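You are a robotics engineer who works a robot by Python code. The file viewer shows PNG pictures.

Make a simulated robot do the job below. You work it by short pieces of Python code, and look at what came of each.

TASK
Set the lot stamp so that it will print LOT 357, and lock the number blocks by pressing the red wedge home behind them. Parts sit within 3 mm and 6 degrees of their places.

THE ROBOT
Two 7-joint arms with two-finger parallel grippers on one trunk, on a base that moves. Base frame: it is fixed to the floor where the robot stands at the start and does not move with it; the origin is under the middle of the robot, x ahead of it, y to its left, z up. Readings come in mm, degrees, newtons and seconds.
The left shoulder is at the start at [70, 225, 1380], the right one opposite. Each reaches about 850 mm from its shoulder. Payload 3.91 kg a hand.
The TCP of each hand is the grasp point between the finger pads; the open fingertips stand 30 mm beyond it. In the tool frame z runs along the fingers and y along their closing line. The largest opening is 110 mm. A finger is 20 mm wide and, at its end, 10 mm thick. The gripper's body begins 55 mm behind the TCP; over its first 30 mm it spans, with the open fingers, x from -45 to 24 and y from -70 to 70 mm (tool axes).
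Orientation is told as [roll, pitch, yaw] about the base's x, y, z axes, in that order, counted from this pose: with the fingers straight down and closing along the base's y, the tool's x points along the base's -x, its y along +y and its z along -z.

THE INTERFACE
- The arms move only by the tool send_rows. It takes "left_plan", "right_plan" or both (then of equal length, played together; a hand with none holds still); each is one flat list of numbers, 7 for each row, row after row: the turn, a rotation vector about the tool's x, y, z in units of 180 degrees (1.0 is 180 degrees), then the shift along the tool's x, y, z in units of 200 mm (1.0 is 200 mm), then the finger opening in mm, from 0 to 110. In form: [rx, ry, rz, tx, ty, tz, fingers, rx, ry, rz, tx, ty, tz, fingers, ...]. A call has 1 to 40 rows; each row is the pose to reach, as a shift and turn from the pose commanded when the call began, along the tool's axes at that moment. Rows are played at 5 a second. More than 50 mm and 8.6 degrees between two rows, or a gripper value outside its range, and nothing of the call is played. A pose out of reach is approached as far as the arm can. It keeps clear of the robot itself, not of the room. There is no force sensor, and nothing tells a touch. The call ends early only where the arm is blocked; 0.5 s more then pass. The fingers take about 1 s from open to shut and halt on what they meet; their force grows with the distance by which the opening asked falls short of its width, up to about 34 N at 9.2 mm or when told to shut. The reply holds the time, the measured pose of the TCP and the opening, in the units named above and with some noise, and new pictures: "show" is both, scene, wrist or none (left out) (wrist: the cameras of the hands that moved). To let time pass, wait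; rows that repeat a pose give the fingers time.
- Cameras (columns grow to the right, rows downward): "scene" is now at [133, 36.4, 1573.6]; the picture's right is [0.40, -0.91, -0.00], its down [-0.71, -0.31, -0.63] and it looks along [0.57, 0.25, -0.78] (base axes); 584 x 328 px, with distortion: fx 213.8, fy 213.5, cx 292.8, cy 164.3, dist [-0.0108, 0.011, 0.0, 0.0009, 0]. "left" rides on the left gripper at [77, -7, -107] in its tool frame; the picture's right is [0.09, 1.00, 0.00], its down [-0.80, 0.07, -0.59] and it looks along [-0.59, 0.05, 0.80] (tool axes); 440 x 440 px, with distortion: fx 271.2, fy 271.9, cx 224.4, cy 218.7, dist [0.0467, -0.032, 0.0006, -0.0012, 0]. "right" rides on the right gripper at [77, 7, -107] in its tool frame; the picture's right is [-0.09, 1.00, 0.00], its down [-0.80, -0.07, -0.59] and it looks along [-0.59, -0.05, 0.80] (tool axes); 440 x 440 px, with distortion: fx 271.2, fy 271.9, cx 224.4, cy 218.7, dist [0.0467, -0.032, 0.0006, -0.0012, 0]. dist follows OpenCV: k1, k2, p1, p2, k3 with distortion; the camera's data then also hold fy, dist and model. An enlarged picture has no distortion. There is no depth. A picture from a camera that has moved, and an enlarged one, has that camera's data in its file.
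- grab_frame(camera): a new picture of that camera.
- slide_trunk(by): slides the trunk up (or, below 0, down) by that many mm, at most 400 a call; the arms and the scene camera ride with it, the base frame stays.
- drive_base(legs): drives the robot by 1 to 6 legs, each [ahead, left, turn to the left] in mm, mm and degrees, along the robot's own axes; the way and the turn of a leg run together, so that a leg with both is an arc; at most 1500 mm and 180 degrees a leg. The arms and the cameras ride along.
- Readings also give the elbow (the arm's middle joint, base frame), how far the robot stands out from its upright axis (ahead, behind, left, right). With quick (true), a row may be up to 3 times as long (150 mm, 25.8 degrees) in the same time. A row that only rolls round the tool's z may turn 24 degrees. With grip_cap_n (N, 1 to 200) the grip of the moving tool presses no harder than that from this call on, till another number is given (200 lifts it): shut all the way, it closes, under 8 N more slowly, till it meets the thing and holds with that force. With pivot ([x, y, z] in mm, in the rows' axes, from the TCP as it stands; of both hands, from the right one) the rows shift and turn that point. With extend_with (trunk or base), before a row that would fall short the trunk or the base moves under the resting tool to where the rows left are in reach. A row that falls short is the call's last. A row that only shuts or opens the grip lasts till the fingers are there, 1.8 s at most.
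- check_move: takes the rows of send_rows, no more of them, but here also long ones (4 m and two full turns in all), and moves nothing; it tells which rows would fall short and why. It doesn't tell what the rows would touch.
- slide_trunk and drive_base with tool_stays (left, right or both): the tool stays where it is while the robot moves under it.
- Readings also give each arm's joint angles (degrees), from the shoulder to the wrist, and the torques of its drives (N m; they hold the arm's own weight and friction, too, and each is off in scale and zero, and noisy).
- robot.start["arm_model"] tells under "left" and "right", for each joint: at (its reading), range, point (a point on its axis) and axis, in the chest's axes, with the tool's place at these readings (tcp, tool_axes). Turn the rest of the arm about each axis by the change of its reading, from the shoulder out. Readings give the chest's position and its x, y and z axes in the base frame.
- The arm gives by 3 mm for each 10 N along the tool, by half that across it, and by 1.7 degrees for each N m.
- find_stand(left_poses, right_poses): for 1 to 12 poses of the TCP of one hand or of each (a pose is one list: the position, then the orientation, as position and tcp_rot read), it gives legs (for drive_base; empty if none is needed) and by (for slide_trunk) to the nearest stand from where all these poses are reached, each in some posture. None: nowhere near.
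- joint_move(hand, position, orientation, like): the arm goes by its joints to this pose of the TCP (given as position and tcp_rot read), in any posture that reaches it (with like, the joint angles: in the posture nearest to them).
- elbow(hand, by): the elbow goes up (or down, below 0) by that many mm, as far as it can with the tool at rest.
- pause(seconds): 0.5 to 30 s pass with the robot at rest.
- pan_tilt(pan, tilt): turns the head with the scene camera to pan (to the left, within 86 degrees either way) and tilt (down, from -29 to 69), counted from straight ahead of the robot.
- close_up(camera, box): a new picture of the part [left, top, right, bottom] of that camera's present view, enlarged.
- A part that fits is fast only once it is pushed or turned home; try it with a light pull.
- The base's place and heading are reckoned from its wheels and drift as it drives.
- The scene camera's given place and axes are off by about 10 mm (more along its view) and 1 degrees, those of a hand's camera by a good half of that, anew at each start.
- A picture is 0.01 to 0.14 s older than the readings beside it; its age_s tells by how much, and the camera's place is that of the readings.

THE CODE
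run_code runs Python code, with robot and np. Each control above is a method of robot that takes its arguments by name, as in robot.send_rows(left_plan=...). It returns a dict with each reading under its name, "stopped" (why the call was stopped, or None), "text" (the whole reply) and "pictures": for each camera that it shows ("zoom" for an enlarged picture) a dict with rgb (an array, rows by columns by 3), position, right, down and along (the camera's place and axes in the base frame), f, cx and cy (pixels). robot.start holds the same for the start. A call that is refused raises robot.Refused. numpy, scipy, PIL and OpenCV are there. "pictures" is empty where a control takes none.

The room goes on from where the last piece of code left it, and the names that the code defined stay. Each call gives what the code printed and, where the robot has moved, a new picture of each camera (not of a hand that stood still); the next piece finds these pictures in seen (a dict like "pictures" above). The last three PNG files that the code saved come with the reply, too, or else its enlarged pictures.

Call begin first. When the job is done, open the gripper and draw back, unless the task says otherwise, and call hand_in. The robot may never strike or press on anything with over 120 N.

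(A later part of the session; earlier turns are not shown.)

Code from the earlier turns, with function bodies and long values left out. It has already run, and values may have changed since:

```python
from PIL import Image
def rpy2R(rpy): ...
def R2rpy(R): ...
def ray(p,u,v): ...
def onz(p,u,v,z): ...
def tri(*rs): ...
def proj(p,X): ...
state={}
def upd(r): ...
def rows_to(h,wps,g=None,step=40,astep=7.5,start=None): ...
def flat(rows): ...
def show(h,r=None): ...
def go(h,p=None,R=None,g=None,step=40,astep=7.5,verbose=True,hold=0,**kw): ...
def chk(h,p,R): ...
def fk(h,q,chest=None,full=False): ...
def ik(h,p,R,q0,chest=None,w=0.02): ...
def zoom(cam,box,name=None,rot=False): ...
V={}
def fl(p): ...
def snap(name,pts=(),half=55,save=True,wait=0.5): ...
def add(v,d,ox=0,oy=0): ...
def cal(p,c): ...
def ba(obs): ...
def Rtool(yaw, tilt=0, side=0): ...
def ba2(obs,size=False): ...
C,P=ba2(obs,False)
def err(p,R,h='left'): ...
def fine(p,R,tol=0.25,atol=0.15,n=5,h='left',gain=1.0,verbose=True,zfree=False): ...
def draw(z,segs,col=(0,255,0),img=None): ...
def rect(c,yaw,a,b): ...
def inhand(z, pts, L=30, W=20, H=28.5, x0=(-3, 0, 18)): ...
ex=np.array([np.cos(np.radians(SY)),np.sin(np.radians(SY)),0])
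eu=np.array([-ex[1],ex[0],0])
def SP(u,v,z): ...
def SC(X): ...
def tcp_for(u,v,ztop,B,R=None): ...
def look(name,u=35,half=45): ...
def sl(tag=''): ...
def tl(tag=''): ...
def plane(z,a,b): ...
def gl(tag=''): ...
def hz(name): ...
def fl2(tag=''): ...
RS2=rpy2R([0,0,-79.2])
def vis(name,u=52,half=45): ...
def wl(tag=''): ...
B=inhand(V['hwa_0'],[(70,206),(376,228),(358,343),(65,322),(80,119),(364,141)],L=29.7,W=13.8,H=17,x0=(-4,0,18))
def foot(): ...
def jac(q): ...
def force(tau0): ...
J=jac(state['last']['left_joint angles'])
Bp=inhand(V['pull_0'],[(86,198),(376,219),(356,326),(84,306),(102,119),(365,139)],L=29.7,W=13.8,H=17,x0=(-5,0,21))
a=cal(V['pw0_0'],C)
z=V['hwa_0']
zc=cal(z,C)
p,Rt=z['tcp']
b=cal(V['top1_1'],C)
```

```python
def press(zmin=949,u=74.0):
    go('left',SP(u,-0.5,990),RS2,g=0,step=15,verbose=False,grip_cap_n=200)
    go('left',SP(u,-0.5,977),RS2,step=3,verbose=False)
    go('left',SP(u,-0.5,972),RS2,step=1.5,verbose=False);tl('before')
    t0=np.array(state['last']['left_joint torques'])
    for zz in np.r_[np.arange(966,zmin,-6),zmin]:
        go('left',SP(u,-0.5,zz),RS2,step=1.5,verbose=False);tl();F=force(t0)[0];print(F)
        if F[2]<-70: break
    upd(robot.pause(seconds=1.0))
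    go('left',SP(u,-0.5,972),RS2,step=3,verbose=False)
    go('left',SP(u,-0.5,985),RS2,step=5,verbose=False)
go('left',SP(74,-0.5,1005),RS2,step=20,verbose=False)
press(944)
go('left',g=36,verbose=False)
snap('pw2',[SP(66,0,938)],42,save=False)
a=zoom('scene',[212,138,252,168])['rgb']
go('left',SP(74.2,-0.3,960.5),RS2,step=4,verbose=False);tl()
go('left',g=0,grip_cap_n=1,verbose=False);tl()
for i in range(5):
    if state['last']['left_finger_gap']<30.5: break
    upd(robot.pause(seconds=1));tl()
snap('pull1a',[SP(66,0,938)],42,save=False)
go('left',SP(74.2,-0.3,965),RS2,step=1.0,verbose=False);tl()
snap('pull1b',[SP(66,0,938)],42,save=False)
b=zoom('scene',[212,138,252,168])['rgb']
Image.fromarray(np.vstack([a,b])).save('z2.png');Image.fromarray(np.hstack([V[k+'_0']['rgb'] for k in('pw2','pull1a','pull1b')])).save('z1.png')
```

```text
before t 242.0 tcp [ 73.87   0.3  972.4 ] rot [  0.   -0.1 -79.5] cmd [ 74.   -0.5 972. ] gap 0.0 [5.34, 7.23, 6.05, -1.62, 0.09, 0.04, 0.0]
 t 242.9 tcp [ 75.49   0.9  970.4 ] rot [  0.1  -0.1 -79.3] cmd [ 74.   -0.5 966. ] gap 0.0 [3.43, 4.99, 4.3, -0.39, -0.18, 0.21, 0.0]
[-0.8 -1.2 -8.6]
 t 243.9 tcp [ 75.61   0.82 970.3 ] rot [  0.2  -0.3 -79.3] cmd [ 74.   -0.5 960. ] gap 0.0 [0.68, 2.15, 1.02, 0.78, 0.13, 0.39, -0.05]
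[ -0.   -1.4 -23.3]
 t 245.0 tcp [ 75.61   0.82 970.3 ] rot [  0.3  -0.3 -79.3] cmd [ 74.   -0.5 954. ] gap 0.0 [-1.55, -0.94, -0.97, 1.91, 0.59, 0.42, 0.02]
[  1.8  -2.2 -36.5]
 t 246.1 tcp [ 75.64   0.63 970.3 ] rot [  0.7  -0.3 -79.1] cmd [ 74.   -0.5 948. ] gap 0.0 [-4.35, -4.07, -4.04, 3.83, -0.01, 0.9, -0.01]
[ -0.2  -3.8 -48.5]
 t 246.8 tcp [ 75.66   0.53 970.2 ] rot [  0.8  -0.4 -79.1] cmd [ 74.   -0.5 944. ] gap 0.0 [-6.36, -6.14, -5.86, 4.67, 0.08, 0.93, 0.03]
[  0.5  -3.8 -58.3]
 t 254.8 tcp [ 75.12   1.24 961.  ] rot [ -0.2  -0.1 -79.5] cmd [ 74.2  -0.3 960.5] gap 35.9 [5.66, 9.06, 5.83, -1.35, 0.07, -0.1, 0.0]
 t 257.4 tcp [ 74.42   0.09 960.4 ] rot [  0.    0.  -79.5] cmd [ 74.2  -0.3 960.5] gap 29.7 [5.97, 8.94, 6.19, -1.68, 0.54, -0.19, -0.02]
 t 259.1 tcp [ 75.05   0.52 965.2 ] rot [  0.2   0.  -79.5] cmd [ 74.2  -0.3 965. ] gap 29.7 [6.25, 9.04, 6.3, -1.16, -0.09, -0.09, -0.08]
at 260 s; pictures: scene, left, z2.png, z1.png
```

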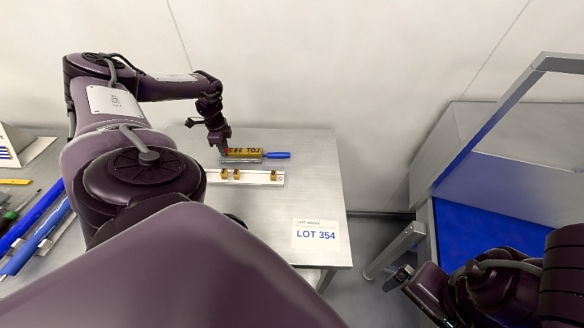

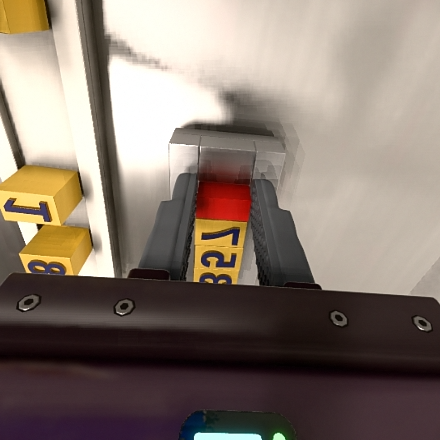

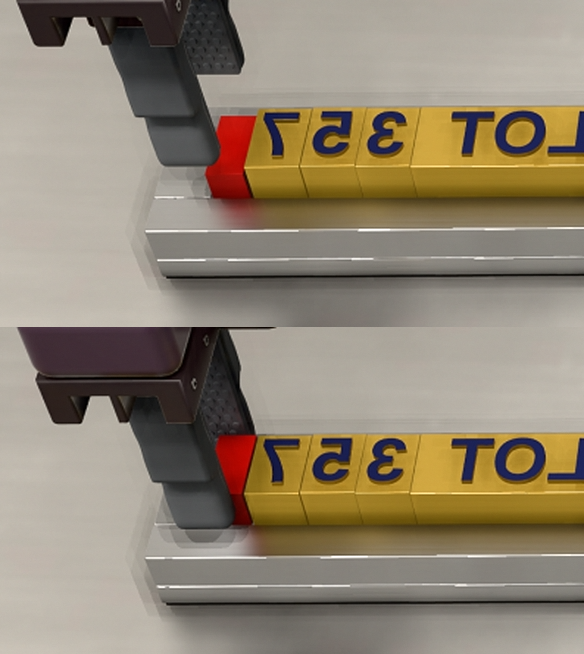

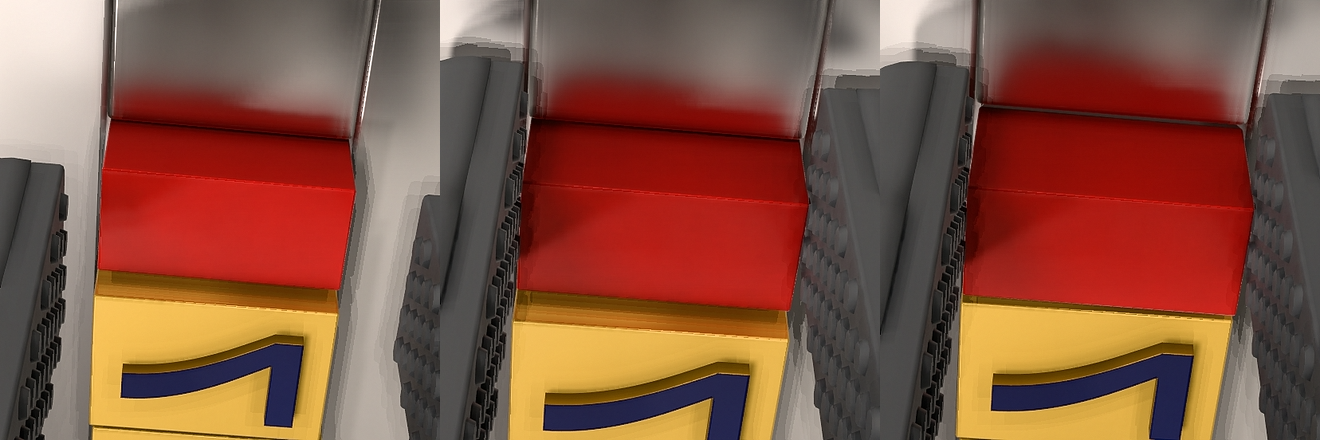

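```python
go('left',SP(74.0,-0.3,959.5),RS2,step=1.0,verbose=False);tl()
go('left',g=45,verbose=False,grip_cap_n=200);tl()
go('left',SP(74,-0.5,990),RS2,step=6,verbose=False)
press(948,u=73.6)
go('left',SP(74,-0.5,1005),RS2,step=10,verbose=False)
go('left',SP(15,0,1010),Rtool(-79.4,15),g=110,step=20,verbose=False);tl()
snap('top2',[SP(66,0,938),SP(15,0,942)],[38,95],save=False)
Image.fromarray(np.hstack([V['top2_0']['rgb'],np.rot90(V['top2_1']['rgb'],-1)[::-1]])).save('z1.png')
```

```text
t 260.8 tcp [ 75.9   -0.75 960.8 ] rot [  0.1   0.  -79.5] cmd [ 74.   -0.3 959.5] gap 29.7 [6.04, 8.7, 6.15, -1.13, -0.07, -0.08, -0.03]
 t 261.6 tcp [ 74.87  -0.13 961.9 ] rot [  0.   -0.1 -79.5] cmd [ 74.   -0.3 959.5] gap 44.8 [5.67, 9.27, 5.98, -1.25, 0.04, -0.11, 0.0]
before t 266.2 tcp [ 73.67  -0.25 973.8 ] rot [ -0.1  -0.1 -79.5] cmd [ 73.6  -0.5 972. ] gap 0.1 [5.52, 8.31, 6.07, -1.15, 0.04, 0.02, -0.02]
 t 267.4 tcp [ 75.86   0.57 971.5 ] rot [  0.1  -0.1 -79.4] cmd [ 73.6  -0.5 966. ] gap 0.1 [5.14, 6.11, 5.09, -0.45, -0.27, 0.33, -0.08]
[-0.1 -1.6 -5.2]
 t 268.5 tcp [ 75.98   0.49 971.4 ] rot [  0.4   0.  -79.4] cmd [ 73.6  -0.5 960. ] gap 0.1 [1.6, 1.9, 1.85, 1.25, 0.33, 0.75, -0.06]
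[  1.1  -2.6 -23.2]
 t 269.5 tcp [ 75.99   0.39 971.4 ] rot [  0.4  -0.1 -79.3] cmd [ 73.6  -0.5 954. ] gap 0.1 [-0.4, -1.31, -0.08, 2.22, 0.78, 0.7, 0.01]
[  3.1  -3.2 -35.8]
 t 270.5 tcp [ 76.09   0.41 971.4 ] rot [  0.5  -0.2 -79.2] cmd [ 73.6  -0.5 948. ] gap 0.1 [-2.98, -5.73, -2.29, 4.25, 0.98, 1.07, 0.09]
[  3.7  -5.4 -50.2]
 t 277.1 tcp [  15.55    0.47 1010.2 ] rot [ -0.3  15.1 -79.5] cmd [  15.    0. 1010.] gap 109.8 [9.54, 6.39, 6.57, -0.43, -0.38, -0.21, -0.07]
at 278 s; pictures: scene, left, z1.png
```

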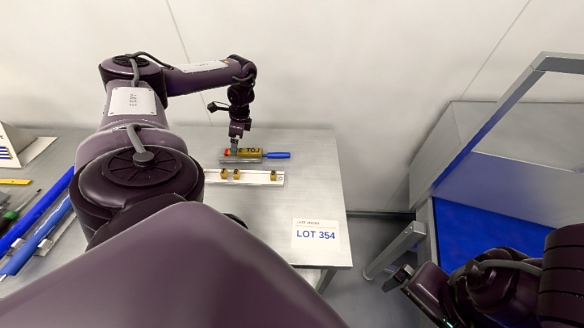

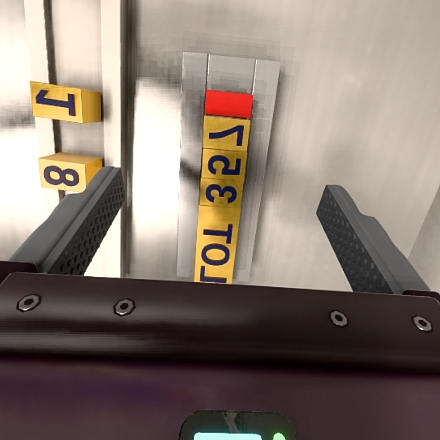

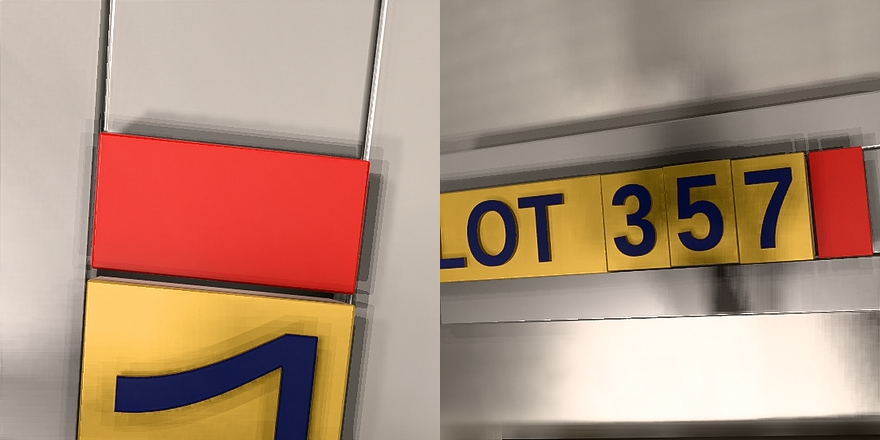

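```python
go('left',SP(74,-0.5,1005),RS2,step=20,verbose=False)
go('left',SP(74,-0.5,990),RS2,step=6,verbose=False);tl()
snap('pw3',[SP(66,0,938)],42,save=False)
Image.fromarray(np.hstack([V[k+'_0']['rgb'] for k in('pw1','pw3')])).save('z1.png')
go('left',SP(120,0,1040),RS2,step=20,verbose=False)
a=zoom('scene',[212,138,252,168],'z2.png')
```

```text
t 279.7 tcp [ 73.35   0.91 991.2 ] rot [ -0.    0.1 -79.5] cmd [ 74.   -0.5 990. ] gap 109.8 [5.54, 9.93, 6.48, -1.05, 0.06, -0.09, -0.01]
at 281 s; pictures: scene, left, z1.png, z2.png
```

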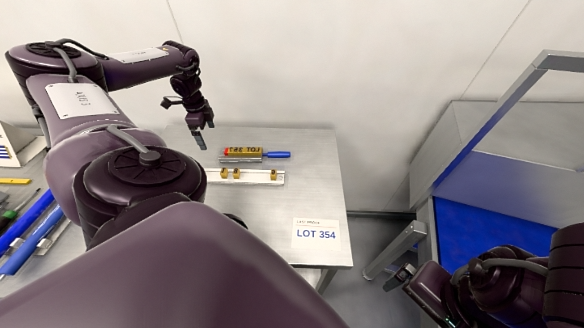

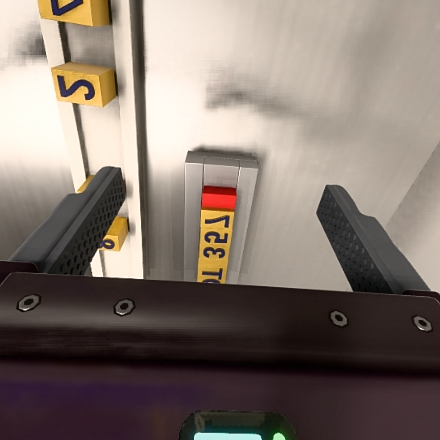

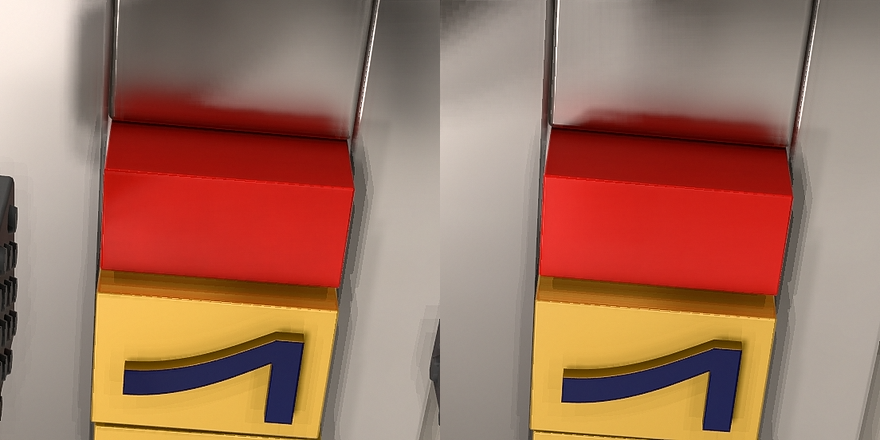

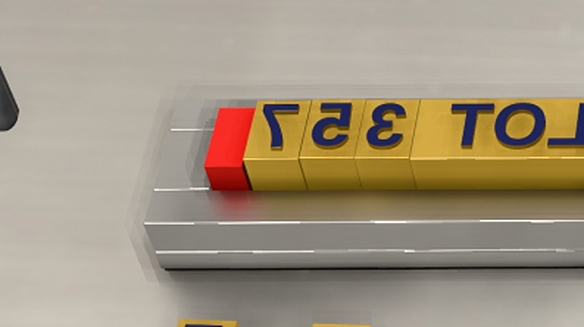

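```python
go('left',[560,330,1130],RS2,step=25)
zoom('left',[120,0,400,280],'z1.png')
zoom('scene',[185,125,325,205],'z2.png')
```

```text
left t 283.1 pos [560.9, 330.0, 1131.5] rot [0.1, 0.1, -79.5] gap 109.8 q [55.2, 122.1, -70.5, 102.7, -75.2, 14.8, 36.7] stopped None
at 283 s; pictures: scene, left, z1.png, z2.png
```

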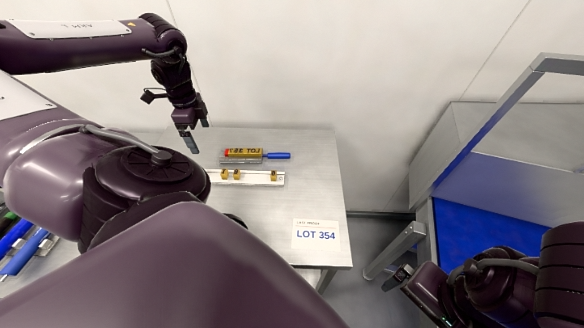

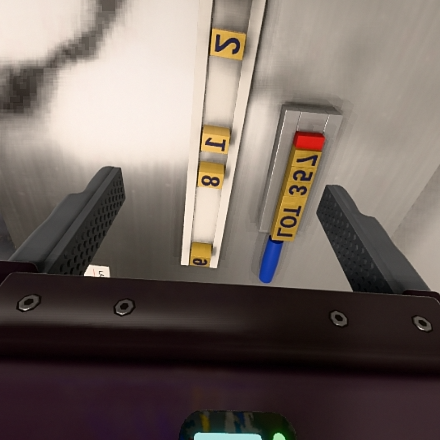

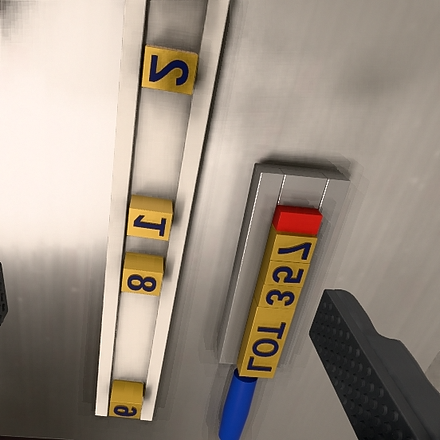

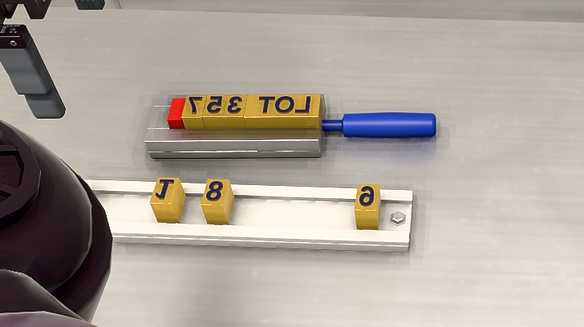

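Request:
hand_in()

```text
Handed in.
```

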